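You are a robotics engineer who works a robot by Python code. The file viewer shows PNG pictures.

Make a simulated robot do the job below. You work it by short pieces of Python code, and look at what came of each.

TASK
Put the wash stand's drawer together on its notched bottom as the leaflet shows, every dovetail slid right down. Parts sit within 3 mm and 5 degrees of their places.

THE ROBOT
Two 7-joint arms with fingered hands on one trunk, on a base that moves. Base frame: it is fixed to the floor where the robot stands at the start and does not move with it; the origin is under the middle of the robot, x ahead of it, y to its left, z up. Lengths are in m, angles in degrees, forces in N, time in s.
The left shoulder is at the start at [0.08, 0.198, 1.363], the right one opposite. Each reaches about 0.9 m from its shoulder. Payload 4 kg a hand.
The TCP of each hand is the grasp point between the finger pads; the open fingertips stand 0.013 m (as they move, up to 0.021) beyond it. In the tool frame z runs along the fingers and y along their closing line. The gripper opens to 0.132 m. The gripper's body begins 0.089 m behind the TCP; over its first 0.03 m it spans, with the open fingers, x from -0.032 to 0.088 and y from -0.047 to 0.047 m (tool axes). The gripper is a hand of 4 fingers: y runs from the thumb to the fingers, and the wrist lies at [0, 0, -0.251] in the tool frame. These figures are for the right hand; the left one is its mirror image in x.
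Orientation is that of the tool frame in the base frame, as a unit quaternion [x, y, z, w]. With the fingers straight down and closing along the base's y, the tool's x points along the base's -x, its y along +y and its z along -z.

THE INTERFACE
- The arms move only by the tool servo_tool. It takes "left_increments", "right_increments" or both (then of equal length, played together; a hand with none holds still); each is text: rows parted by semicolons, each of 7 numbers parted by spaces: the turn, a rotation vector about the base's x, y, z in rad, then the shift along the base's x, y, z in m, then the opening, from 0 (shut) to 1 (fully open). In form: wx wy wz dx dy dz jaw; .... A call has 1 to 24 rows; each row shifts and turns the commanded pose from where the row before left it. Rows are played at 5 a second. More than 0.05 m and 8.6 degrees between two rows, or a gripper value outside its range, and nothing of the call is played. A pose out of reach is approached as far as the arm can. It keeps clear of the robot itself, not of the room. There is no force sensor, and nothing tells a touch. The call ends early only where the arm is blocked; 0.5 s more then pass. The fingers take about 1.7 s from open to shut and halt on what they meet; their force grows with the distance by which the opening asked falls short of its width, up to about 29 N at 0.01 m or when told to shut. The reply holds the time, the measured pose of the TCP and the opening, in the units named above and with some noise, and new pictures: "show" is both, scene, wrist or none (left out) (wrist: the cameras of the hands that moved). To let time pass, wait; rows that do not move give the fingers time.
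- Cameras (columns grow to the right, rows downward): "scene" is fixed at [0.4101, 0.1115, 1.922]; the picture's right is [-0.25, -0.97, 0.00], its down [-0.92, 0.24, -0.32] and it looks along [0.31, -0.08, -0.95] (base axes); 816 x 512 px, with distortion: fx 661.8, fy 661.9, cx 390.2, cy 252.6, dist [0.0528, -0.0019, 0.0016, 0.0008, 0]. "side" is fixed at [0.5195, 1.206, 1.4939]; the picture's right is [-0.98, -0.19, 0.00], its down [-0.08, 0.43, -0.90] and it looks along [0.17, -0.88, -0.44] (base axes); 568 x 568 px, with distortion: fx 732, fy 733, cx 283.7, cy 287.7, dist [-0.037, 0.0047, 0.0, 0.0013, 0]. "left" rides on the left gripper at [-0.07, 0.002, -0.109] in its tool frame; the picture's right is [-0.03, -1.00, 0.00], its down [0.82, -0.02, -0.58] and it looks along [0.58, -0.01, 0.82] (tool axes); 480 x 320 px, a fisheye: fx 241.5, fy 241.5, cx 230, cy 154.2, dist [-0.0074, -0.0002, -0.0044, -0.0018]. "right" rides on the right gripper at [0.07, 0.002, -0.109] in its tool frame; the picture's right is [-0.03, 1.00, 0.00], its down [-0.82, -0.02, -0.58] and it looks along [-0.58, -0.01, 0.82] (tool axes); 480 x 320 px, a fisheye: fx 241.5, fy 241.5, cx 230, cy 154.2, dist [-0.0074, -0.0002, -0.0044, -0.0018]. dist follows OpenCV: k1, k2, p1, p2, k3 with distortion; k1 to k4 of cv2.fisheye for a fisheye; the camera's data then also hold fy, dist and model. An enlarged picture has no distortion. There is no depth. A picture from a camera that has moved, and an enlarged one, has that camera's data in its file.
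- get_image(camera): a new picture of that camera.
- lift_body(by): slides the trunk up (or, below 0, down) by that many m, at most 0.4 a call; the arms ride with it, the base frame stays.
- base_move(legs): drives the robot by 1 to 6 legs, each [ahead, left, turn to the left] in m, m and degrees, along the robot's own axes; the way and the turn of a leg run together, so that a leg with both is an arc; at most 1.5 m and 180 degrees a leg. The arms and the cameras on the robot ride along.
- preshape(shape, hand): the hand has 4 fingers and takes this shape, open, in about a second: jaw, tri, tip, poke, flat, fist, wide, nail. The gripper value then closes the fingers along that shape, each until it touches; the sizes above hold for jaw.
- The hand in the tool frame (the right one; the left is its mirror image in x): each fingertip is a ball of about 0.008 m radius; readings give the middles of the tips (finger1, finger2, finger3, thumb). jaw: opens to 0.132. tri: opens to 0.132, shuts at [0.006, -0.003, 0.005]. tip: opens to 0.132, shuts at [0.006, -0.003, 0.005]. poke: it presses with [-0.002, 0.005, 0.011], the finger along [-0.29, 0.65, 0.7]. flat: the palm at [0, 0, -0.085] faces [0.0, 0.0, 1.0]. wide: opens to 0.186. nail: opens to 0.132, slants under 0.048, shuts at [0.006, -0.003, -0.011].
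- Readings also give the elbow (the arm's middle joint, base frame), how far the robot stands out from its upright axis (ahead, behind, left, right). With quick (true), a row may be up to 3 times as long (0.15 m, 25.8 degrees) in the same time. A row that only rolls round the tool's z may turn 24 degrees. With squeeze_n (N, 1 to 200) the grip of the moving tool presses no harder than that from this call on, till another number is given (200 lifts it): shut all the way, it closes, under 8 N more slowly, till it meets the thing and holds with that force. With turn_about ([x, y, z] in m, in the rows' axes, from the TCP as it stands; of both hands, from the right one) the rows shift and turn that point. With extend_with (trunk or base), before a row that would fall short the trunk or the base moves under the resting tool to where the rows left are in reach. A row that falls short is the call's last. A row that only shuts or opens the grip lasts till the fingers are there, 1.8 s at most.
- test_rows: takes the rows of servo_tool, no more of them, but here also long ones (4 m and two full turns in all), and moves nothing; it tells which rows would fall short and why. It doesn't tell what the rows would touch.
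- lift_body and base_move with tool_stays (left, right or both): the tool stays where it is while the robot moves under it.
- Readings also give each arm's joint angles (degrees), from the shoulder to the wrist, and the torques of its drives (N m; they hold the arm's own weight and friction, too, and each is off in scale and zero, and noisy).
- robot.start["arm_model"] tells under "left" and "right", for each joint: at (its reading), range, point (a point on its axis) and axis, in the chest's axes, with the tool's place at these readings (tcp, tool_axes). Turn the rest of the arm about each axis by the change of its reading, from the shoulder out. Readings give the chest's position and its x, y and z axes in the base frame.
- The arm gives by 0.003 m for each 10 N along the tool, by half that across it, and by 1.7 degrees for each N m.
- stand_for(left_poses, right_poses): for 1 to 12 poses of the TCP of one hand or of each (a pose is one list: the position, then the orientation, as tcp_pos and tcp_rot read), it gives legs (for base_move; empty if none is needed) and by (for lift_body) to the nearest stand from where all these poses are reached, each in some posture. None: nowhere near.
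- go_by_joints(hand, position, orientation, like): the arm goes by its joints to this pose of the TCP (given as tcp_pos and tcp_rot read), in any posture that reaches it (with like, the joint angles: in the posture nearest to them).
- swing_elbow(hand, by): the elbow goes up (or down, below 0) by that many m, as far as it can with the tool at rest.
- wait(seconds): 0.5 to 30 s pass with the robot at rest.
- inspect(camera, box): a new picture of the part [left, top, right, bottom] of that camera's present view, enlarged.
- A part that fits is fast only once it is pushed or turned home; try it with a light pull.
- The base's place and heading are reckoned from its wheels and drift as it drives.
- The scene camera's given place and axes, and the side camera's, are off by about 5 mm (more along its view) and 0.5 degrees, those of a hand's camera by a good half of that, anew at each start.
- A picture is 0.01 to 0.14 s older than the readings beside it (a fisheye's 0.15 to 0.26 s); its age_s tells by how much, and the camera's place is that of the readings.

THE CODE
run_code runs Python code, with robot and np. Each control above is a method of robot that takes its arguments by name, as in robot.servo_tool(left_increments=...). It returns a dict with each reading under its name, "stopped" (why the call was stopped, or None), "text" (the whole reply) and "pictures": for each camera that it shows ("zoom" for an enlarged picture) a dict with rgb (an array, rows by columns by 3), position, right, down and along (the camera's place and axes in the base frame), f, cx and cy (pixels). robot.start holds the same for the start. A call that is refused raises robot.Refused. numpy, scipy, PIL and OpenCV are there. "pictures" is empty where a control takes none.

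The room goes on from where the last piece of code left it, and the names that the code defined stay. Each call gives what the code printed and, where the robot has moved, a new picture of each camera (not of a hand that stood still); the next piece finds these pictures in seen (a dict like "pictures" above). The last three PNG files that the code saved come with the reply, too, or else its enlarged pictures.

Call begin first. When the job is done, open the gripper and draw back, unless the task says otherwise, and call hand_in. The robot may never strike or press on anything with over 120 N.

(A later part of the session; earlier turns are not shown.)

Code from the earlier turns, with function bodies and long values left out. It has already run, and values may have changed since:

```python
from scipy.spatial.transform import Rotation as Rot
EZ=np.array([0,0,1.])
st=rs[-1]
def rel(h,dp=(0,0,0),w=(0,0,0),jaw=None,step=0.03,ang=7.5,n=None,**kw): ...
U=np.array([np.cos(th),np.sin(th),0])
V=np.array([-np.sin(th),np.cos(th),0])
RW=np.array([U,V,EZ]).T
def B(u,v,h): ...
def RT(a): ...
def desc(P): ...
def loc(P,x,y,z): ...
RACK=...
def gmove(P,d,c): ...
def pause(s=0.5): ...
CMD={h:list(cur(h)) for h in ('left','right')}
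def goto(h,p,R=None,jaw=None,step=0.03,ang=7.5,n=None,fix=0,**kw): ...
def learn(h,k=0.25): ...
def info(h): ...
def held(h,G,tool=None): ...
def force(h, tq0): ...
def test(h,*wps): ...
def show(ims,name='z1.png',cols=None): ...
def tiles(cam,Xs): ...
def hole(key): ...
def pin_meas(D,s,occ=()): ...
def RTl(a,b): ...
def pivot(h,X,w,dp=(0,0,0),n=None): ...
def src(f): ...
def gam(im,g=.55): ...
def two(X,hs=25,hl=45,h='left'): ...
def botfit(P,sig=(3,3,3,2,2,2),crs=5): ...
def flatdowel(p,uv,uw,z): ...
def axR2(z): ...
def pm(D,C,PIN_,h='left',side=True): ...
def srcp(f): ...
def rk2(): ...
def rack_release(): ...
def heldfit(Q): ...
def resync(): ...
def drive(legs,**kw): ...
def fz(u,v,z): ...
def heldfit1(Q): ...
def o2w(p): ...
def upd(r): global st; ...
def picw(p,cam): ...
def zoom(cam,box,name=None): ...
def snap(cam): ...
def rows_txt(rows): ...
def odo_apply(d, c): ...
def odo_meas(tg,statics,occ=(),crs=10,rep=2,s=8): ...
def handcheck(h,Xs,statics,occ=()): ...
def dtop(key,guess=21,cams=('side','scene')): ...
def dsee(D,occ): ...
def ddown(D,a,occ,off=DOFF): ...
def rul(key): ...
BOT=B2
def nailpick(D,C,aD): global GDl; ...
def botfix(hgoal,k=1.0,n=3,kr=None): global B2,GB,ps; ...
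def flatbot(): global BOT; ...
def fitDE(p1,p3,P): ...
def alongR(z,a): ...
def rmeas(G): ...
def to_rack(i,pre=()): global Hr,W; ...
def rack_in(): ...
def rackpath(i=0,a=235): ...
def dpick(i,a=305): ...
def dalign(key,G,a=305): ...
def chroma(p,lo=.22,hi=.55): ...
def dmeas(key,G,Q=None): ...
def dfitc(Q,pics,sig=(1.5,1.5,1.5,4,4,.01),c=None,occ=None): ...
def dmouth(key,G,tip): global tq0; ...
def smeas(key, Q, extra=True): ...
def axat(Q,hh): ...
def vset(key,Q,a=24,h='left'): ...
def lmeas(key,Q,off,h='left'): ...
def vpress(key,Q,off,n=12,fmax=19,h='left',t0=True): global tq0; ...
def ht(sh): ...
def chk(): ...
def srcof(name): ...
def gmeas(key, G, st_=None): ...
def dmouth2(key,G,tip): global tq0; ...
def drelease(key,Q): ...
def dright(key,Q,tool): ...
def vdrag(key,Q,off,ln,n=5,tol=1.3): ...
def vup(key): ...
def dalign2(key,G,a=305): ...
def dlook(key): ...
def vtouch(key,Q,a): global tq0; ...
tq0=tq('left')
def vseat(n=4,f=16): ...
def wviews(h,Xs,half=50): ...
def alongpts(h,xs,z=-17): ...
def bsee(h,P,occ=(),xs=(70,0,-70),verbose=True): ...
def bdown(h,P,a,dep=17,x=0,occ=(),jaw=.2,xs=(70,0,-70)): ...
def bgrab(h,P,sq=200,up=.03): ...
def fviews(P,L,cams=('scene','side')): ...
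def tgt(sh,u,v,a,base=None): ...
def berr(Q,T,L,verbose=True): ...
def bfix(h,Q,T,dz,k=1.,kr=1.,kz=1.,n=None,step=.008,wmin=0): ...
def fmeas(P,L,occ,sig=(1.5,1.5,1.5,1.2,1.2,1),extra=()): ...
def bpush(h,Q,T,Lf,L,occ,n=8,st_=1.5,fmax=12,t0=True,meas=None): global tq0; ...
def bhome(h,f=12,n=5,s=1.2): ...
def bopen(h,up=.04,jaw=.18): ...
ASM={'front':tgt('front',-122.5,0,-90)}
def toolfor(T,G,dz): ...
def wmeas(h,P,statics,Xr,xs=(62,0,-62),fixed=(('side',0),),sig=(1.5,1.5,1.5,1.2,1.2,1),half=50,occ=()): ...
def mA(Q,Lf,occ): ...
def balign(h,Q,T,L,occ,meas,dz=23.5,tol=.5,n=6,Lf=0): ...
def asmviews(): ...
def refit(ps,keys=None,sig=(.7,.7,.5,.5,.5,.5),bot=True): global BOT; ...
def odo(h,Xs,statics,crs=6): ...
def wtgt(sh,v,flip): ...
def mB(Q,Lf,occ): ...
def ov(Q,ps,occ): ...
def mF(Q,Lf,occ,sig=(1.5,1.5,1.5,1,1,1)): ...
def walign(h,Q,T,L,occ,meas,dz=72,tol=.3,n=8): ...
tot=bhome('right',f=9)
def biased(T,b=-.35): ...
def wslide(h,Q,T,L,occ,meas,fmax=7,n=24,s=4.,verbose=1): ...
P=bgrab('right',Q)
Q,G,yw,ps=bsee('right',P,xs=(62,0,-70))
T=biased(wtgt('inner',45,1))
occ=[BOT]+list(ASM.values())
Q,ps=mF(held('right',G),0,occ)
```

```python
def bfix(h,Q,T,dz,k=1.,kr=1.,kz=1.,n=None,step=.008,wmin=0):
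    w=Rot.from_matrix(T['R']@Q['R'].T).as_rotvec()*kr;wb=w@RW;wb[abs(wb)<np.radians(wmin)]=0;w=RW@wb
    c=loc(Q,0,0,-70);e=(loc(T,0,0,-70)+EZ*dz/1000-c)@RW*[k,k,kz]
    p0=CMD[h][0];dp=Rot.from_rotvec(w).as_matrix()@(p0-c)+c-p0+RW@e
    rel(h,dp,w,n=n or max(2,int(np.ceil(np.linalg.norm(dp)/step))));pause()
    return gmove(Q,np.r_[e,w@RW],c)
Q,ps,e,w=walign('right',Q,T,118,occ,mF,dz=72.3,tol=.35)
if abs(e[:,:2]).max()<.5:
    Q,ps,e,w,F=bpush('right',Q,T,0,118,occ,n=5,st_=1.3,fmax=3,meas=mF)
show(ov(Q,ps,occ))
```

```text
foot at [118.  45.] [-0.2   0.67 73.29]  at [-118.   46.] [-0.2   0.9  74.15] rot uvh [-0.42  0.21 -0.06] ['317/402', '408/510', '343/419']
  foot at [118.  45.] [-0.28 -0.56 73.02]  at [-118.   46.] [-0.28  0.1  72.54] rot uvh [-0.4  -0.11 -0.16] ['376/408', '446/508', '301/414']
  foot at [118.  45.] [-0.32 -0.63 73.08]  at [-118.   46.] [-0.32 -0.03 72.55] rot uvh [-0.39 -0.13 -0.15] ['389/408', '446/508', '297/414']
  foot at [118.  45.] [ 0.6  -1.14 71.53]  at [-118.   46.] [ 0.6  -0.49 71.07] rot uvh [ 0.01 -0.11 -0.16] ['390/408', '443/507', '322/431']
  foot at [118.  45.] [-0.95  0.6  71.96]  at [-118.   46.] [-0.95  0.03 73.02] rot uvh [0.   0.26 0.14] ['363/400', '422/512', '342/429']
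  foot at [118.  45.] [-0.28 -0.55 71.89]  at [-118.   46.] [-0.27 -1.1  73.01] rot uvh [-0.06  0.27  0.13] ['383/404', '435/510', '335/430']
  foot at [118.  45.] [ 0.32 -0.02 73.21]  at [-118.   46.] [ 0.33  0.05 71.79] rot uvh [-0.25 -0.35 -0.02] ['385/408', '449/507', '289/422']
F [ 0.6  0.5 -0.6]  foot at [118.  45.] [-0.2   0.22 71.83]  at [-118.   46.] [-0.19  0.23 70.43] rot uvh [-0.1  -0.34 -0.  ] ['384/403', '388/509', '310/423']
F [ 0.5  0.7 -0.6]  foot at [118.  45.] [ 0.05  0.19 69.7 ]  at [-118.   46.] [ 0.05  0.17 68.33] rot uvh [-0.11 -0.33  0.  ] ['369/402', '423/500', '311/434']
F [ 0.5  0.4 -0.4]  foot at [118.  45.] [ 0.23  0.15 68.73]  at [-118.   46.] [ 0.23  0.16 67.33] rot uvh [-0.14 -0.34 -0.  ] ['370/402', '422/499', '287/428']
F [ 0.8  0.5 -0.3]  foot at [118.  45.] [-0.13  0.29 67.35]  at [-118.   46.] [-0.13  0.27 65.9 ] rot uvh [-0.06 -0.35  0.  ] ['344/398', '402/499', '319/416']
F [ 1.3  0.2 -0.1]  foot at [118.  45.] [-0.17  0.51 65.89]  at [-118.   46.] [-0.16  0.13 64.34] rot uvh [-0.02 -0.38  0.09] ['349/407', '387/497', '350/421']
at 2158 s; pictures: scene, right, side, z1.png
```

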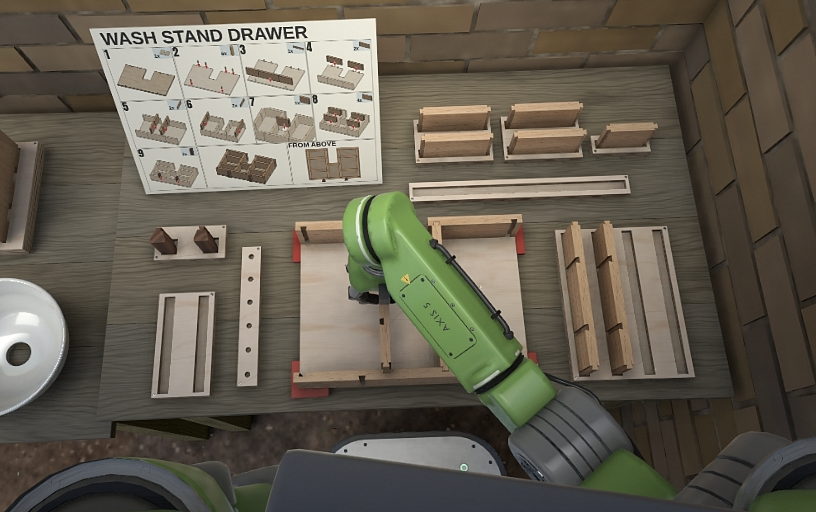

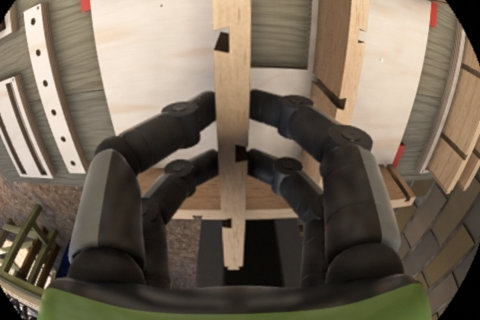

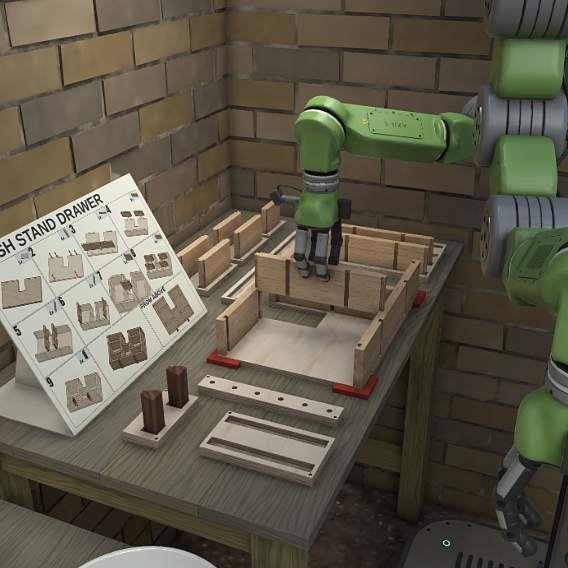

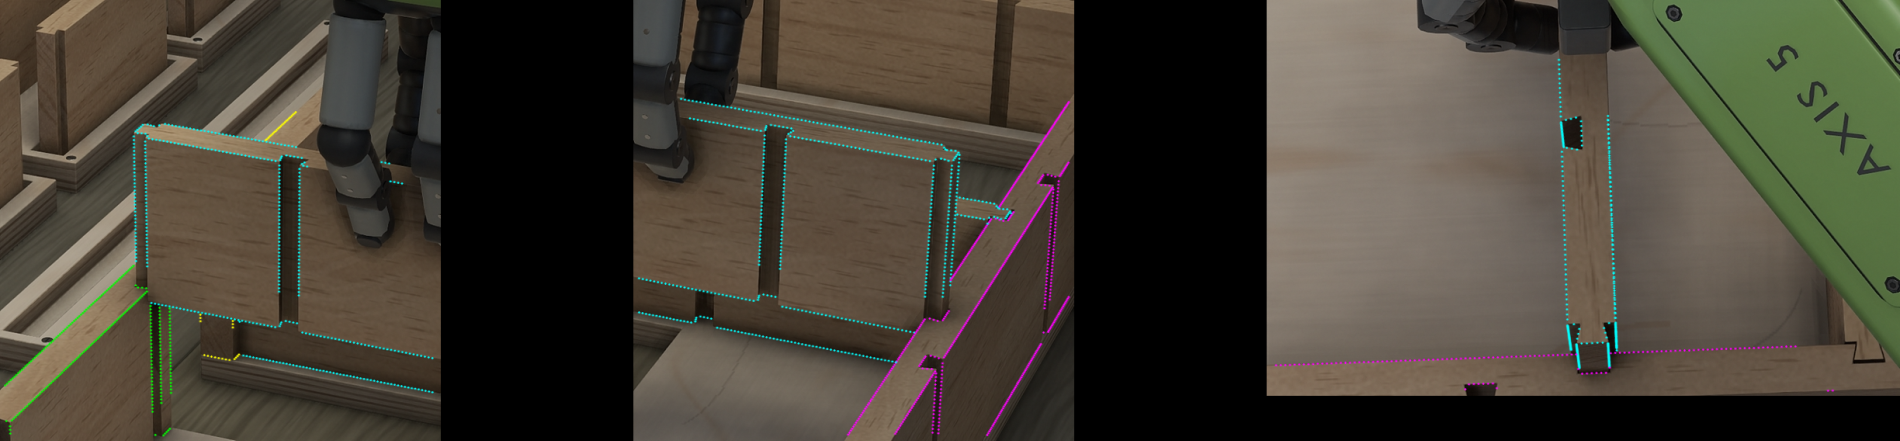

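```python
def wfinish(h,Q,T,L,occ,meas,f=9):
    tot=bhome(h,f=f);Q,ps=meas(Q,0,occ);e,w=berr(Q,T,L)
    if e[:,2].max()>.8: print('NOT HOME');return Q,ps,False
    rel(h,EZ*(tot-.5)/1000,n=3);pause();print(force(h,tq0));bopen(h,.055,.17);return Q,ps,True
Q,ps,e,w,F=wslide('right',Q,T,118,occ,mF)
if e[:,2].mean()<.8:
    Q,ps,ok=wfinish('right',Q,T,118,occ,mF);ASM['iL']=Q
show(ov(Q,ps,occ))
```

```text
F [ 0.7  0.5 -0.9] [-0.13  0.55 61.75] [-0.13  0.14 60.72] rot [-0.05 -0.25  0.1 ]
F [-0.   0.2 -0.2] [ 0.19  0.5  57.27] [ 0.19  0.13 56.81] rot [-0.   -0.11  0.09]
F [1.2 0.5 0.1] [-0.18  0.32 54.01] [-0.18  0.05 53.22] rot [-0.04 -0.19  0.07]
F [0.5 0.1 0.2] [-0.31  0.25 49.26] [-0.31 -0.02 48.58] rot [-0.04 -0.17  0.06]
F [ 0.4 -0.   0.3] [-0.24  0.21 45.32] [-0.24 -0.04 44.65] rot [-0.16 -0.16  0.06]
F [ 0.1 -0.1  0.2] [ 0.04  0.19 41.94] [ 0.04 -0.02 41.15] rot [-0.18 -0.19  0.05]
F [ 0.2 -0.   0.1] [-0.12  0.16 38.09] [-0.12 -0.09 37.65] rot [-0.2  -0.11  0.06]
F [0.2 0.  0.2] [ 0.14  0.02 34.74] [ 0.15 -0.17 34.07] rot [-0.34 -0.16  0.05]
F [ 0.  -0.2  0.5] [-0.03  0.02 30.24] [-0.03 -0.21 29.49] rot [-0.31 -0.18  0.06]
F [0.2 0.1 0.6] [ 0.11  0.   27.36] [ 0.12 -0.17 25.77] rot [-0.3  -0.38  0.04]
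F [-0.   0.1  0.5] [ 0.23  0.16 23.18] [ 0.23  0.1  22.22] rot [-0.06 -0.23  0.01]
F [-0.2  0.7 -0.1] [ 0.49  0.16 18.02] [ 0.49  0.15 17.38] rot [-0.   -0.15  0.  ]
F [0.4 0.2 0.9] [ 0.15  0.19 15.51] [ 0.15  0.02 13.91] rot [-0.09 -0.39  0.04]
F [-0.2 -0.2  0.9] [ 0.36  0.09 11.18] [ 0.36  0.01 10.06] rot [-0.18 -0.27  0.02]
F [ 0.6 -0.2  1.3] [-0.05 -0.21  7.  ] [-0.04 -0.59  5.15] rot [-0.45 -0.45  0.09]
F [-0.5 -0.1  1.3] [ 0.55 -0.5   2.82] [ 0.55 -0.59  2.3 ] rot [-0.53 -0.12  0.02]
F [-1.  -0.3  1.8] [0.36 0.05 0.39] [0.36 0.18 1.03] rot [ 0.08  0.15 -0.03]
F [-0.3 -0.2  2.3] [0.2  0.09 0.07] [0.2  0.07 0.14] rot [0.03 0.02 0.01]
F [ 0.6 -0.6  4. ]
F [ 0.4 -0.8  6.3]
F [-0.4 -2.3 10.7]
  foot at [118.  45.] [0.14 0.12 0.07]  at [-118.   46.] [0.14 0.14 0.16] rot uvh [-0.01  0.02 -0.01] ['333/349', '308/344', '210/244']
[ 0.4825 -0.1784  4.3699]
at 2193 s; pictures: scene, right, side, z1.png
```

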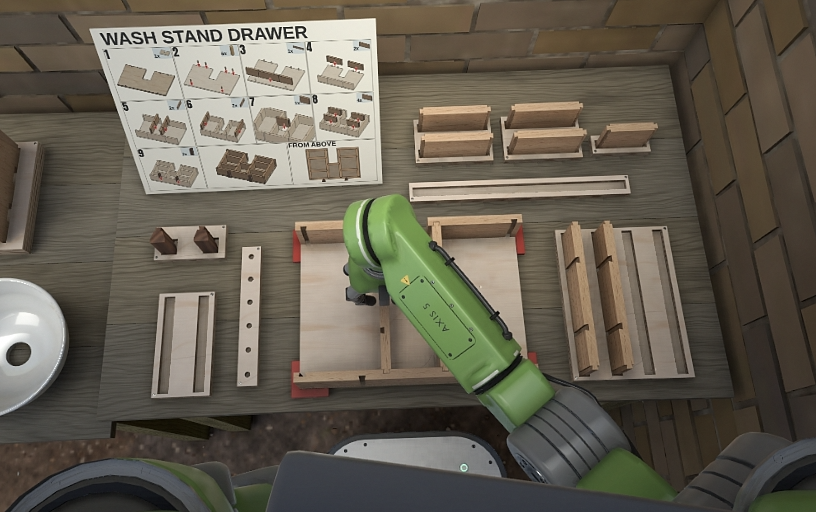

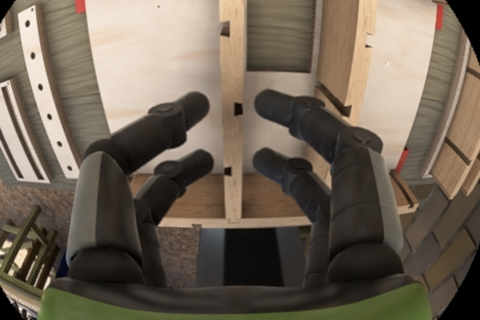

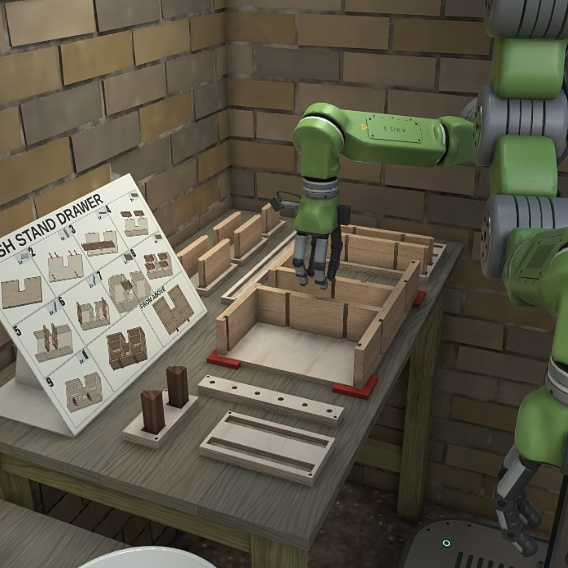

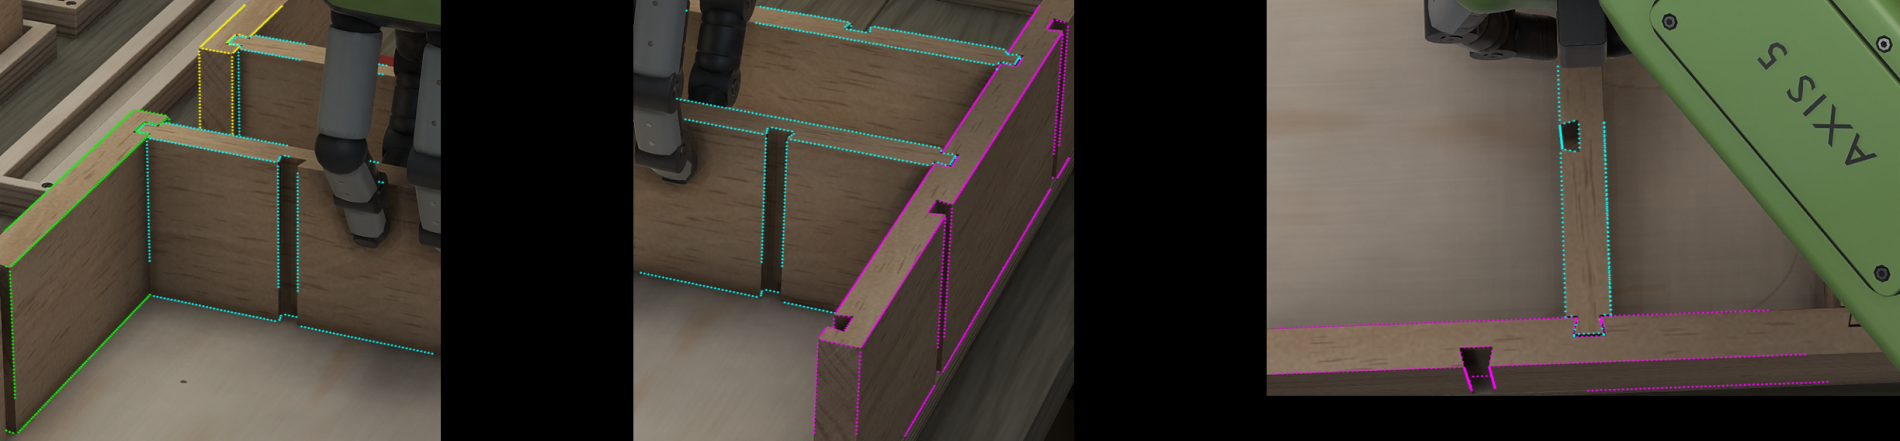

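```python
goto('right',B(.01,-.05,.135),RT(280));goto('right',B(.0,-.25,.13),RT(200));goto('right',B(-.005,-.324,.125),RT(180));pause()
ps=asmviews();refit(ps)
Q,G,ps=bdown('right',RACK['w2'],180,dep=8,jaw=.17,occ=[RACK['w1']],xs=(62,0,-70))
P=bgrab('right',Q);Q,G,yw,ps=bsee('right',P,xs=(62,0,-70));print(np.round(np.array(st['right_fingertips'])*1000,1).tolist())
rel('right',EZ*.062,step=.015);pause()
T=biased(wtgt('outer',-172.5,0));print(desc(T))
goto('right',*toolfor(T,G,86),step=.02,ang=6);goto('right',*toolfor(T,G,77),step=.006);pause();learn('right',.3);info('right')
occ=[BOT]+list(ASM.values());FX=(('side',-85),('side',85),('scene',-70),('scene',70))
Q,ps=mF(held('right',G),0,occ);berr(Q,T,118);show(ov(Q,ps,occ),cols=2)
```

```text
BOT top uvh [0.15 0.52 0.  ] yaw 0.03 zlean(u,v) 0.00 0.00
front top uvh [-122.29    0.88   69.68] yaw -90.04 zlean(u,v) 0.31 -0.06 [2073 2498]
bL top uvh [122.65 109.27  70.1 ] yaw -89.98 zlean(u,v) -0.07 0.06 [924 953]
bR top uvh [ 122.59 -107.9    70.13] yaw -89.98 zlean(u,v) -0.07 -0.00 [1013 1082]
iR top uvh [ -0.12 -44.03  70.11] yaw -0.04 zlean(u,v) 0.01 0.01 [1592 1628]
iL top uvh [-0.16 45.71 70.13] yaw 179.94 zlean(u,v) -0.00 0.35 [2487 2550]
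  top in tool [-1.9  -0.86 22.93] yaw -0.04 ['98/100', '113/115', '170/175']
  top in tool [ 0.93  0.46 -7.12] yaw -0.05 ['79/79', '95/103', '164/170']
right uvh [  -2.7 -324.1   57.3] yaw 179.89 lean -0.10 -0.13 err [0.8 0.6 1.9] [-0.09  0.07 -0.11] w 0.0231 q [21.6, -21.4, 42.3, 77.0, 138.4, 121.2, 26.8] chest 1.4329999999999998
w 0.0131 [[17.7, 12.0, 4.2], [-17.2, 11.9, 3.8], [-17.9, -12.5, 4.6], [18.0, -11.7, 4.3]]
F [-0.4 -0.4  0.2]
  top in tool [ 0.99  0.45 -8.64] yaw 0.12 ['75/77', '93/101', '160/173']
[[17.7, 12.0, 4.2], [-17.2, 11.9, 3.8], [-17.9, -12.5, 4.6], [18.0, -11.7, 4.3]]
top uvh [   0.11 -171.64   70.  ] yaw -0.01 zlean(u,v) -0.00 0.35
right uvh [  -1.  -173.3  138.9] yaw 179.89 lean -0.10 -0.13 err [-1.4 -0.9  0.4] [-0.07 -0.03 -0.16] w 0.0131 q [-4.8, -28.2, 52.0, 87.2, 122.8, 144.2, 37.6] chest 1.4329
  foot at [-118. -172.] [-1.99 -0.61 77.39]  at [ 118. -172.] [-1.99 -1.37 78.5 ] rot uvh [-0.46 -0.27 -0.19] ['374/516', '318/436', '384/400', '88/136']
at 2216 s; pictures: scene, right, side, z1.png
```

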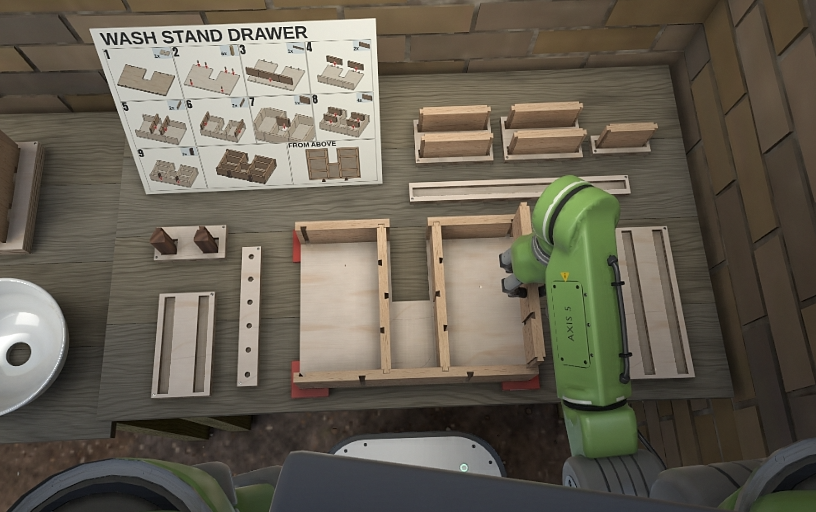

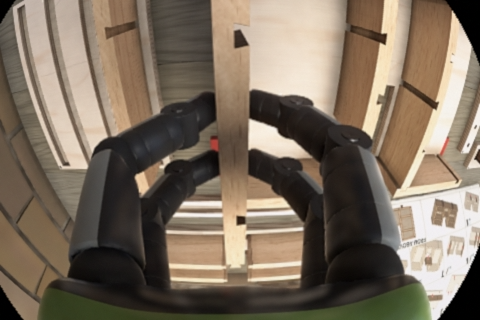

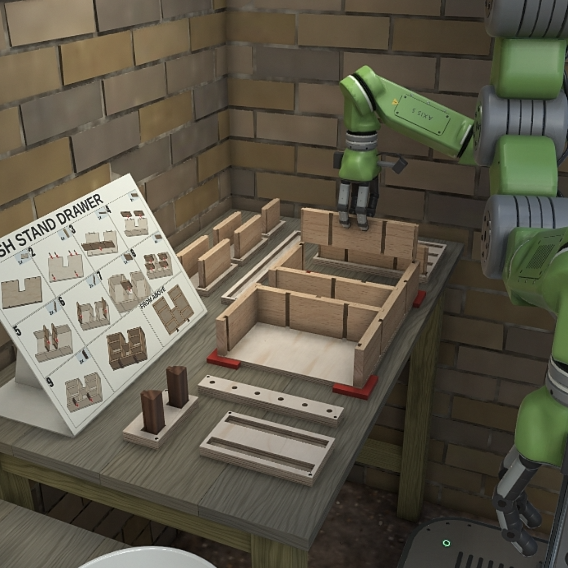

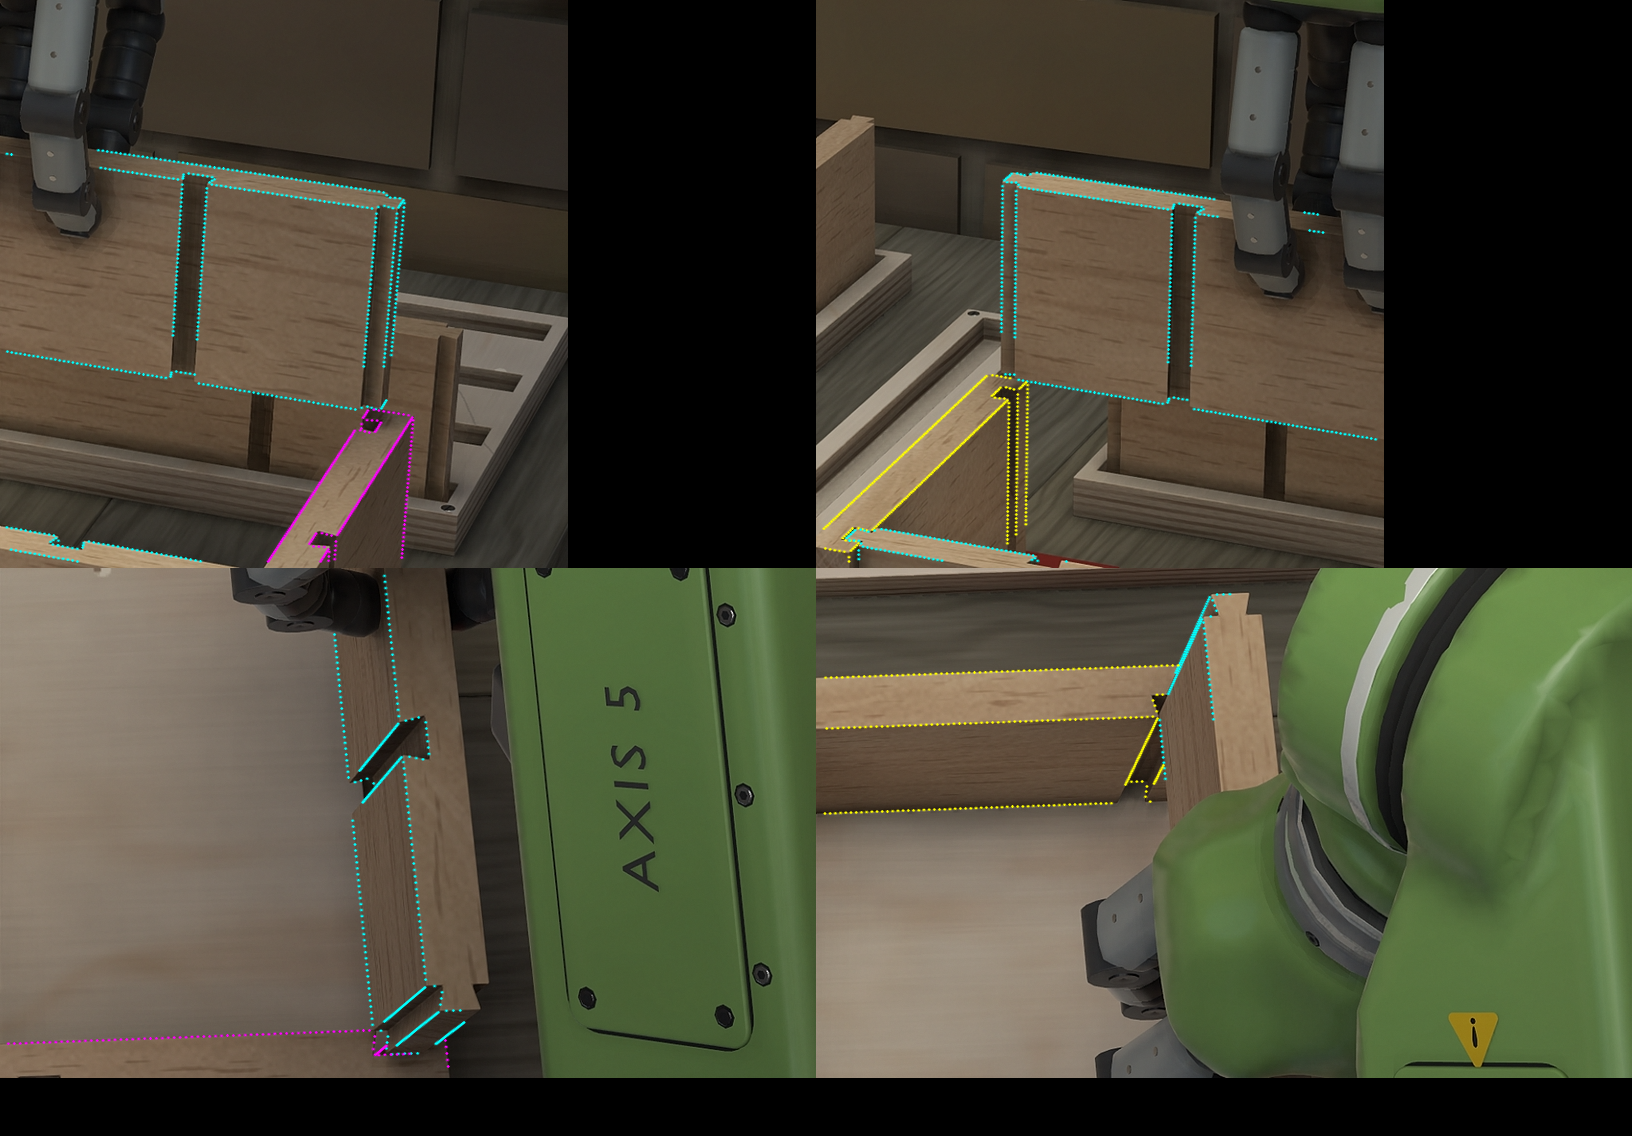

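```python
def walign(h,Q,T,L,occ,meas,dz=72.3,tol=.35,n=10,ytol=.09):
    for k in range(n):
        e,w=berr(Q,T,L,False);g=.8 if k==0 else .55
        wb=-w*np.where(abs(w)>[.33,.33,ytol],[.6,.6,.9],0) if k else -w*.8
        c=loc(Q,0,0,-70);ec=(loc(T,0,0,-70)+EZ*dz/1000-c)@RW;ec=ec*np.where(abs(ec)>[.00018,.00018,.0005],[g,g,.85],0)
        wv=RW@np.radians(wb);p0=CMD[h][0];rel(h,Rot.from_rotvec(wv).as_matrix()@(p0-c)+c-p0+RW@ec,wv,n=2);pause()
        Q,ps=meas(gmove(Q,np.r_[ec,np.radians(wb)],c),0,occ);e,w=berr(Q,T,L)
        if abs(e[:,:2]).max()<tol and abs(w[:2]).max()<.5 and e[:,2].mean()<dz+1: break
    return Q,ps,e,w
T=biased(wtgt('outer',-172.5,0),-.15)
Q,ps,e,w=walign('right',Q,T,118,occ,mF)
if abs(e[:,:2]).max()<.5:
    Q,ps,e,w,F=bpush('right',Q,T,0,118,occ,n=5,st_=1.3,fmax=3,meas=mF)
show(ov(Q,ps,occ))
```

```text
foot at [-118. -172.] [ 0.7  -0.72 72.58]  at [ 118. -172.] [ 0.7   0.48 73.54] rot uvh [-0.22 -0.23  0.29] ['385/513', '311/437', '391/401', '95/143']
  foot at [-118. -172.] [-0.5   0.22 73.01]  at [ 118. -172.] [-0.5  -0.57 71.84] rot uvh [-0.28  0.28 -0.19] ['382/519', '313/434', '380/397', '85/132']
  foot at [-118. -172.] [ 0.18  0.16 72.44]  at [ 118. -172.] [ 0.18 -0.61 71.26] rot uvh [-0.28  0.29 -0.18] ['388/517', '313/434', '391/408', '84/131']
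  foot at [-118. -172.] [ 0.27 -0.82 72.24]  at [ 118. -172.] [ 0.26  0.48 70.95] rot uvh [0.18 0.31 0.32] ['381/517', '318/437', '398/404', '97/140']
  foot at [-118. -172.] [ 0.15 -0.85 73.16]  at [ 118. -172.] [ 0.15 -0.62 72.56] rot uvh [0.18 0.15 0.06] ['383/520', '310/434', '400/408', '96/139']
  foot at [-118. -172.] [ 0.07  0.1  72.67]  at [ 118. -172.] [ 0.07  0.32 72.06] rot uvh [0.18 0.15 0.05] ['392/518', '312/436', '400/412', '93/138']
F [ 0.3  0.2 -0.3]  foot at [-118. -172.] [-0.06 -0.   71.19]  at [ 118. -172.] [-0.06  0.25 70.6 ] rot uvh [0.15 0.14 0.06] ['393/519', '316/433', '398/415', '94/138']
F [0.2 0.2 0.1]  foot at [-118. -172.] [-0.37  0.01 70.18]  at [ 118. -172.] [-0.37  0.25 69.62] rot uvh [0.16 0.14 0.06] ['397/519', '316/432', '391/407', '96/141']
F [ 0.1  0.1 -0.1]  foot at [-118. -172.] [ 0.07  0.04 68.07]  at [ 118. -172.] [ 0.07  0.17 67.53] rot uvh [0.19 0.13 0.03] ['391/513', '315/434', '399/409', '99/142']
F [ 0.4  0.1 -0.4]  foot at [-118. -172.] [-0.34 -0.03 67.03]  at [ 118. -172.] [-0.34  0.15 66.42] rot uvh [0.17 0.15 0.04] ['390/509', '312/431', '404/422', '96/139']
F [ 0.5  0.2 -0.5]  foot at [-118. -172.] [ 0.12  0.05 66.32]  at [ 118. -172.] [ 0.12  0.14 65.09] rot uvh [0.22 0.3  0.02] ['388/506', '318/433', '410/422', '97/139']
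at 2230 s; pictures: scene, right, side, z1.png
```

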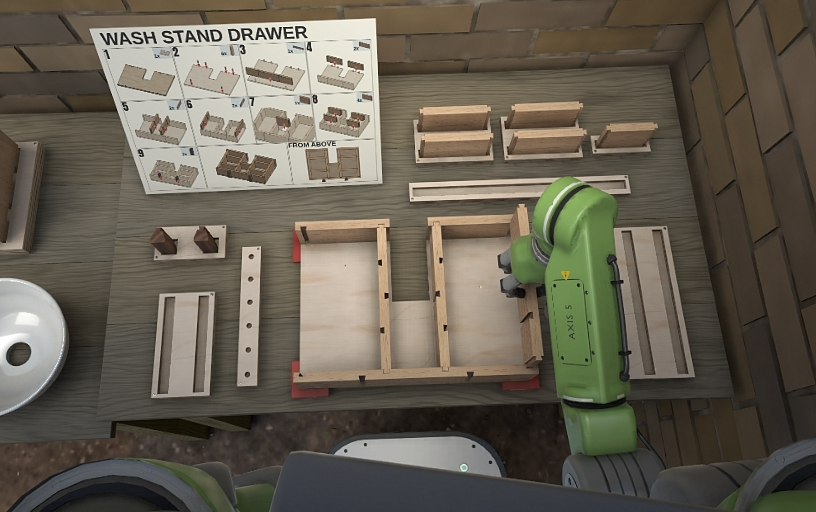

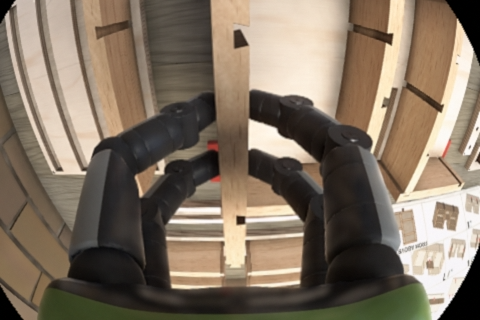

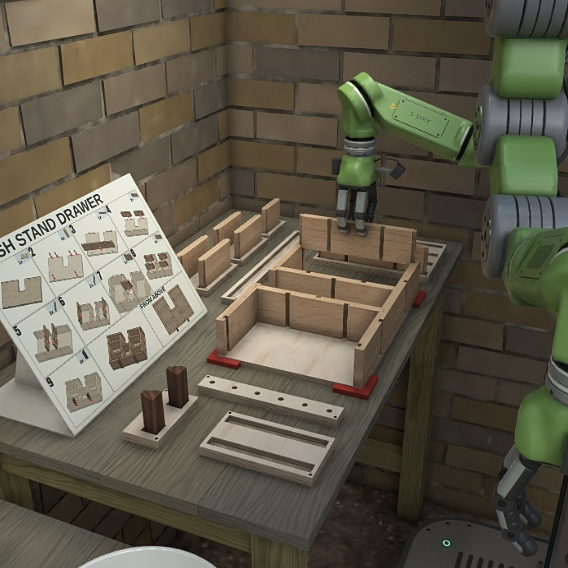

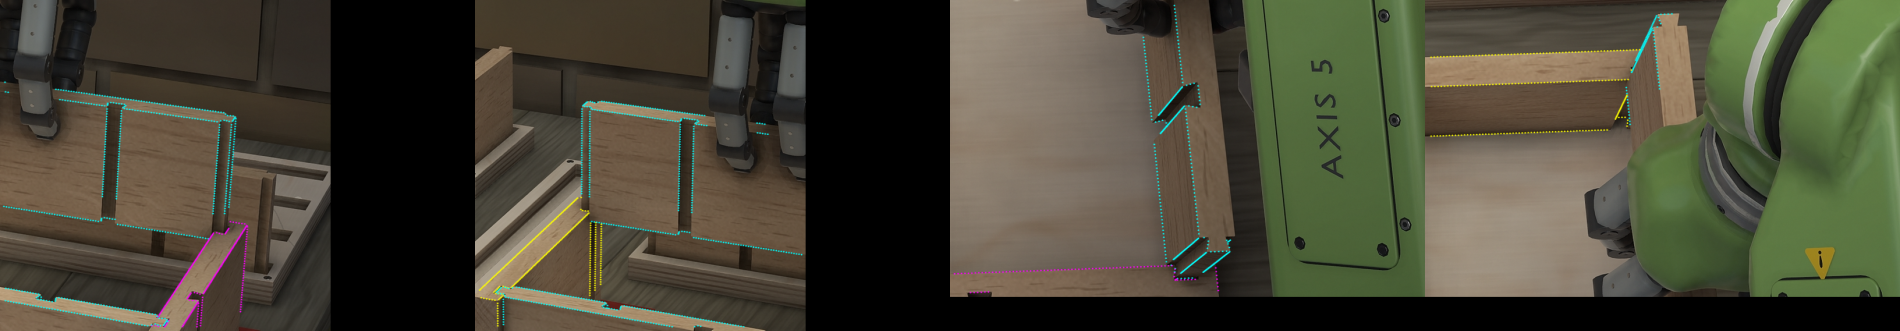

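```python
Q,ps,e,w,F=wslide('right',Q,T,118,occ,mF)
assert e[:,2].mean()<.8
Q,ps,ok=wfinish('right',Q,T,118,occ,mF);ASM['oR']=Q;assert ok
goto('right',B(-.005,-.272,.125),RT(180));pause()
ps=asmviews();refit(ps)
Q,G,ps=bdown('right',RACK['w1'],180,dep=10,jaw=.17,xs=(62,0,-70))
P=bgrab('right',Q);Q,G,yw,ps=bsee('right',P,xs=(62,0,-70));print(np.round(np.array(st['right_fingertips'])*1000,1).tolist())
rel('right',EZ*.064,step=.015);pause()
T=biased(wtgt('outer',172.5,1),-.15);print(desc(T))
print(test('right',(B(.01,-.15,.15),RT(200)),(B(.01,-.02,.15),RT(270)),(B(.01,.1,.15),RT(340)),toolfor(T,G,88),toolfor(T,G,0)))
```

```text
F [ 1.5 -1.  -0.5] [ 0.09 -0.01 62.5 ] [ 0.09  0.33 61.74] rot [-0.1   0.18  0.08]
F [-1.1 -0.4  0.8] [-0.05  0.06 58.46] [-0.07  0.29 56.16] rot [0.4  0.56 0.05]
F [-0.4  0.1 -0.3] [ 0.16  0.04 53.69] [ 0.16  0.32 52.63] rot [0.45 0.26 0.07]
F [0.5 0.  0.6] [-0.34  0.05 49.54] [-0.34  0.27 50.  ] rot [ 0.66 -0.11  0.05]
F [0.3 0.2 0.2] [-0.16 -0.12 45.52] [-0.16  0.16 45.3 ] rot [0.44 0.05 0.07]
F [-0.2 -0.   0.4] [-0.   -0.16 42.18] [-0.01  0.12 40.97] rot [0.19 0.29 0.07]
F [ 0.4 -0.1  1. ] [-0.21 -0.25 38.32] [-0.21  0.03 37.97] rot [0.19 0.09 0.07]
F [0.5 0.1 1. ] [-0.25 -0.24 35.63] [-0.26  0.05 34.  ] rot [0.1  0.4  0.07]
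F [ 0.1 -0.1  0.1] [-0.14 -0.53 29.81] [-0.14 -0.13 30.45] rot [-0.11 -0.16  0.1 ]
F [-1.   0.3  1.6] [-0.04 -0.3  27.22] [-0.05 -0.05 25.34] rot [-0.02  0.46  0.06]
F [-1.2  0.   1.3] [-0.11 -0.09 23.86] [-0.14 -0.02 20.49] rot [0.01 0.82 0.02]
F [ 0.5 -0.1  2. ] [-0.15 -0.43 19.99] [-0.17 -0.29 17.51] rot [-0.26  0.6   0.03]
F [-0.7  0.2  0.9] [ 0.06  0.09 14.02] [ 0.06  0.26 14.08] rot [ 0.26 -0.02  0.04]
F [-0.9  0.1  1.2] [ 0.01  0.13 10.89] [ 0.01  0.24 10.3 ] rot [0.28 0.14 0.03]
F [-1.2  0.1  1.6] [-0.07  0.22  8.34] [-0.08  0.2   5.68] rot [ 0.21  0.64 -0.01]
F [-0.9  0.3  0.9] [-0.12  0.06  3.25] [-0.12 -0.19  1.38] rot [ 0.21  0.46 -0.06]
F [ 0.2 -0.1  1.4] [-0.21 -0.01  2.27] [-0.22 -0.16  1.33] rot [ 0.21  0.23 -0.04]
F [ 0.4 -0.   1.2] [-0.38 -0.08  0.73] [-0.38 -0.09  0.24] rot [ 0.19  0.12 -0.  ]
F [-1.   0.   2.8]
F [-1.9 -0.2  5.8]
F [-1.  -0.6  8. ]
F [-0.8 -0.9 11. ]
  foot at [-118. -172.] [ 0.01 -0.08  0.03]  at [ 118. -172.] [ 0.01 -0.01  0.06] rot uvh [ 0.06 -0.01  0.02] ['242/275', '262/275', '263/273', '91/97']
[-1.0188 -0.0394  1.4939]
BOT top uvh [-0.14  0.46  0.  ] yaw 0.04 zlean(u,v) 0.00 0.00
front top uvh [-122.37    0.55   69.71] yaw -89.94 zlean(u,v) 0.33 -0.07 [2102 2476]
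bL top uvh [122.65 109.28  70.1 ] yaw -89.97 zlean(u,v) -0.07 0.06 [924 955]
bR top uvh [ 122.6  -108.2    70.13] yaw -89.81 zlean(u,v) -0.07 0.02 [692 753]
iR top uvh [ -0.04 -44.3   70.11] yaw -0.03 zlean(u,v) 0.01 0.01 [1578 1628]
iL top uvh [-0.14 45.68 70.13] yaw 179.96 zlean(u,v) -0.01 0.36 [2496 2555]
oR top uvh [   0.47 -171.91   70.08] yaw -0.02 zlean(u,v) 0.01 0.07 [1454 1514]
  top in tool [-1.13  0.26 24.05] yaw 0.13 ['102/102', '110/117', '169/172']
  top in tool [ 0.65  0.5  -9.65] yaw 0.12 ['77/77', '97/102', '162/170']
  top in tool [-0.01 -0.34 -9.64] yaw 0.13 ['77/77', '90/102', '161/171']
right uvh [  -5.9 -272.4   54.5] yaw 180.13 lean 0.11 0.01 err [-1.5 -0.8  2.4] [ 0.01 -0.08  0.28] w 0.0216 q [13.0, -22.9, 38.8, 82.6, 138.1, 122.0, 34.7] chest 1.4343999999999997
w 0.0112 [[17.7, 13.5, 4.6], [-17.6, 11.8, 4.6], [-18.0, -11.6, 4.7], [18.0, -10.8, 3.9]]
F [ 0.   0.1 -0.1]
  top in tool [  0.09   0.75 -10.73] yaw 0.66 ['73/76', '103/103', '162/169']
[[17.7, 13.5, 4.6], [-17.6, 11.8, 4.6], [-18.0, -11.6, 4.7], [18.0, -10.8, 3.9]]
top uvh [  0.04 173.04  70.  ] yaw 179.99 zlean(u,v) 0.00 0.15
test right [ -0. 174.  59.] every row is in reach
True
at 2282 s; pictures: scene, right, side, 5241_zoom.png, 5242_zoom.png, 5243_zoom.png
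```

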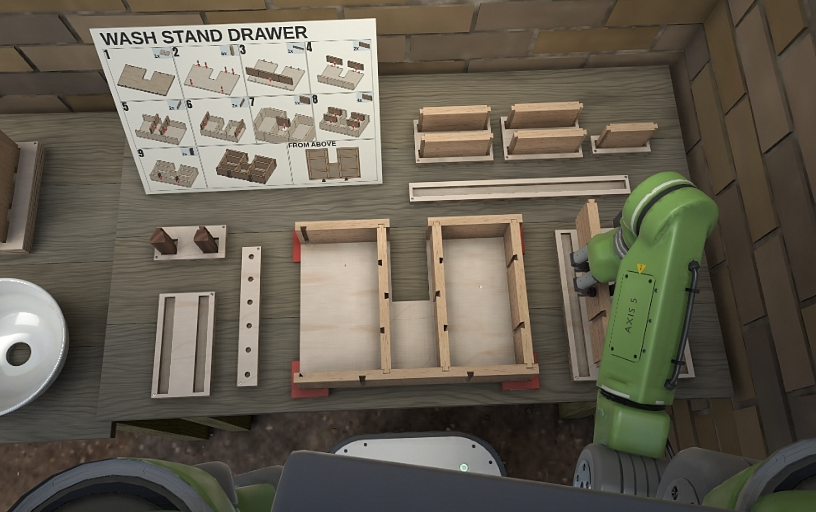

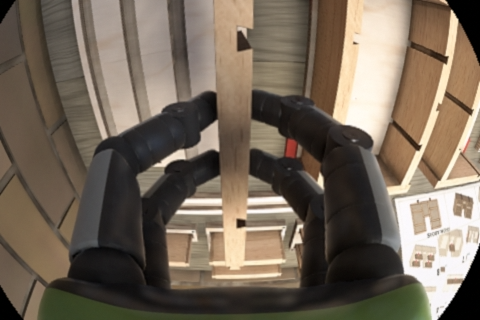

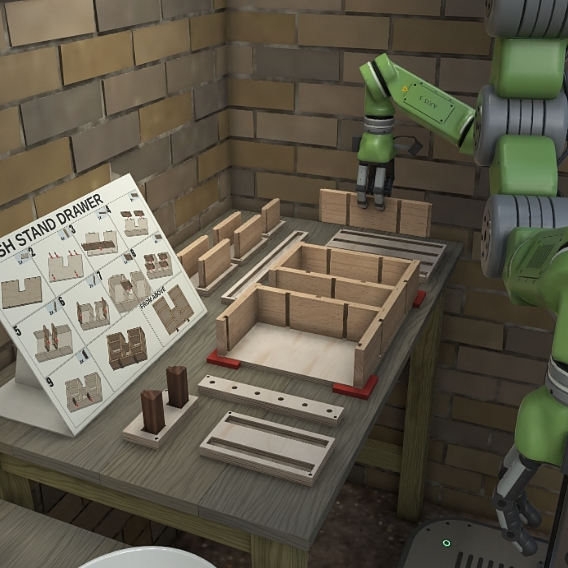

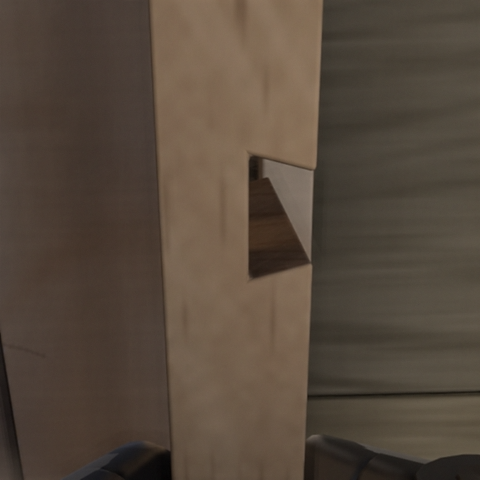

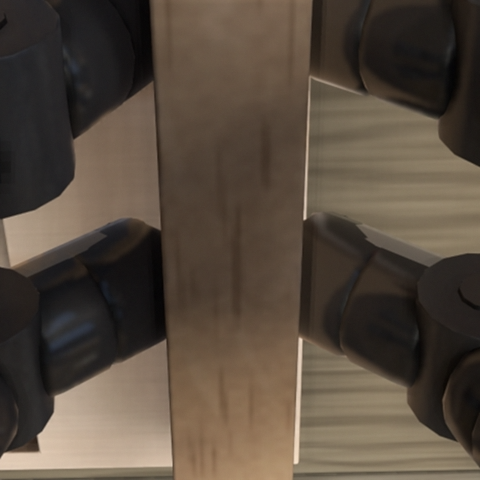

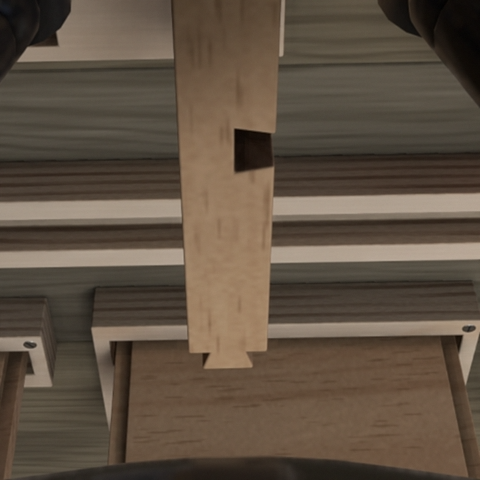

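```python
goto('right',B(.01,-.18,.15),RT(180),step=.02);goto('right',B(.01,-.03,.15),RT(270),step=.02,ang=6)
goto('right',*toolfor(T,G,88),step=.02,ang=6);goto('right',*toolfor(T,G,77),step=.006);pause();learn('right',.3);info('right')
occ=[BOT]+list(ASM.values());FX=(('side',-85),('side',85),('scene',70),('scene',-70))
Q,ps=mF(held('right',G),0,occ);berr(Q,T,118);show(ov(Q,ps,occ),cols=2)
```

```text
right uvh [ -1.4 173.3 137.7] yaw 0.81 lean -0.06 -0.47 err [-0.9 -0.2  1. ] [0.06 0.02 0.11] w 0.0121 q [-49.9, 6.4, 53.6, 37.9, 137.9, 121.5, -82.7] chest 1.4327999999999999
  foot at [118. 173.] [-2.52 -0.42 78.55]  at [-118.  173.] [-2.51  1.74 76.92] rot uvh [ 0.48 -0.4  -0.52] ['233/294', '368/418', '268/378']
at 2292 s; pictures: scene, right, side, z1.png
```

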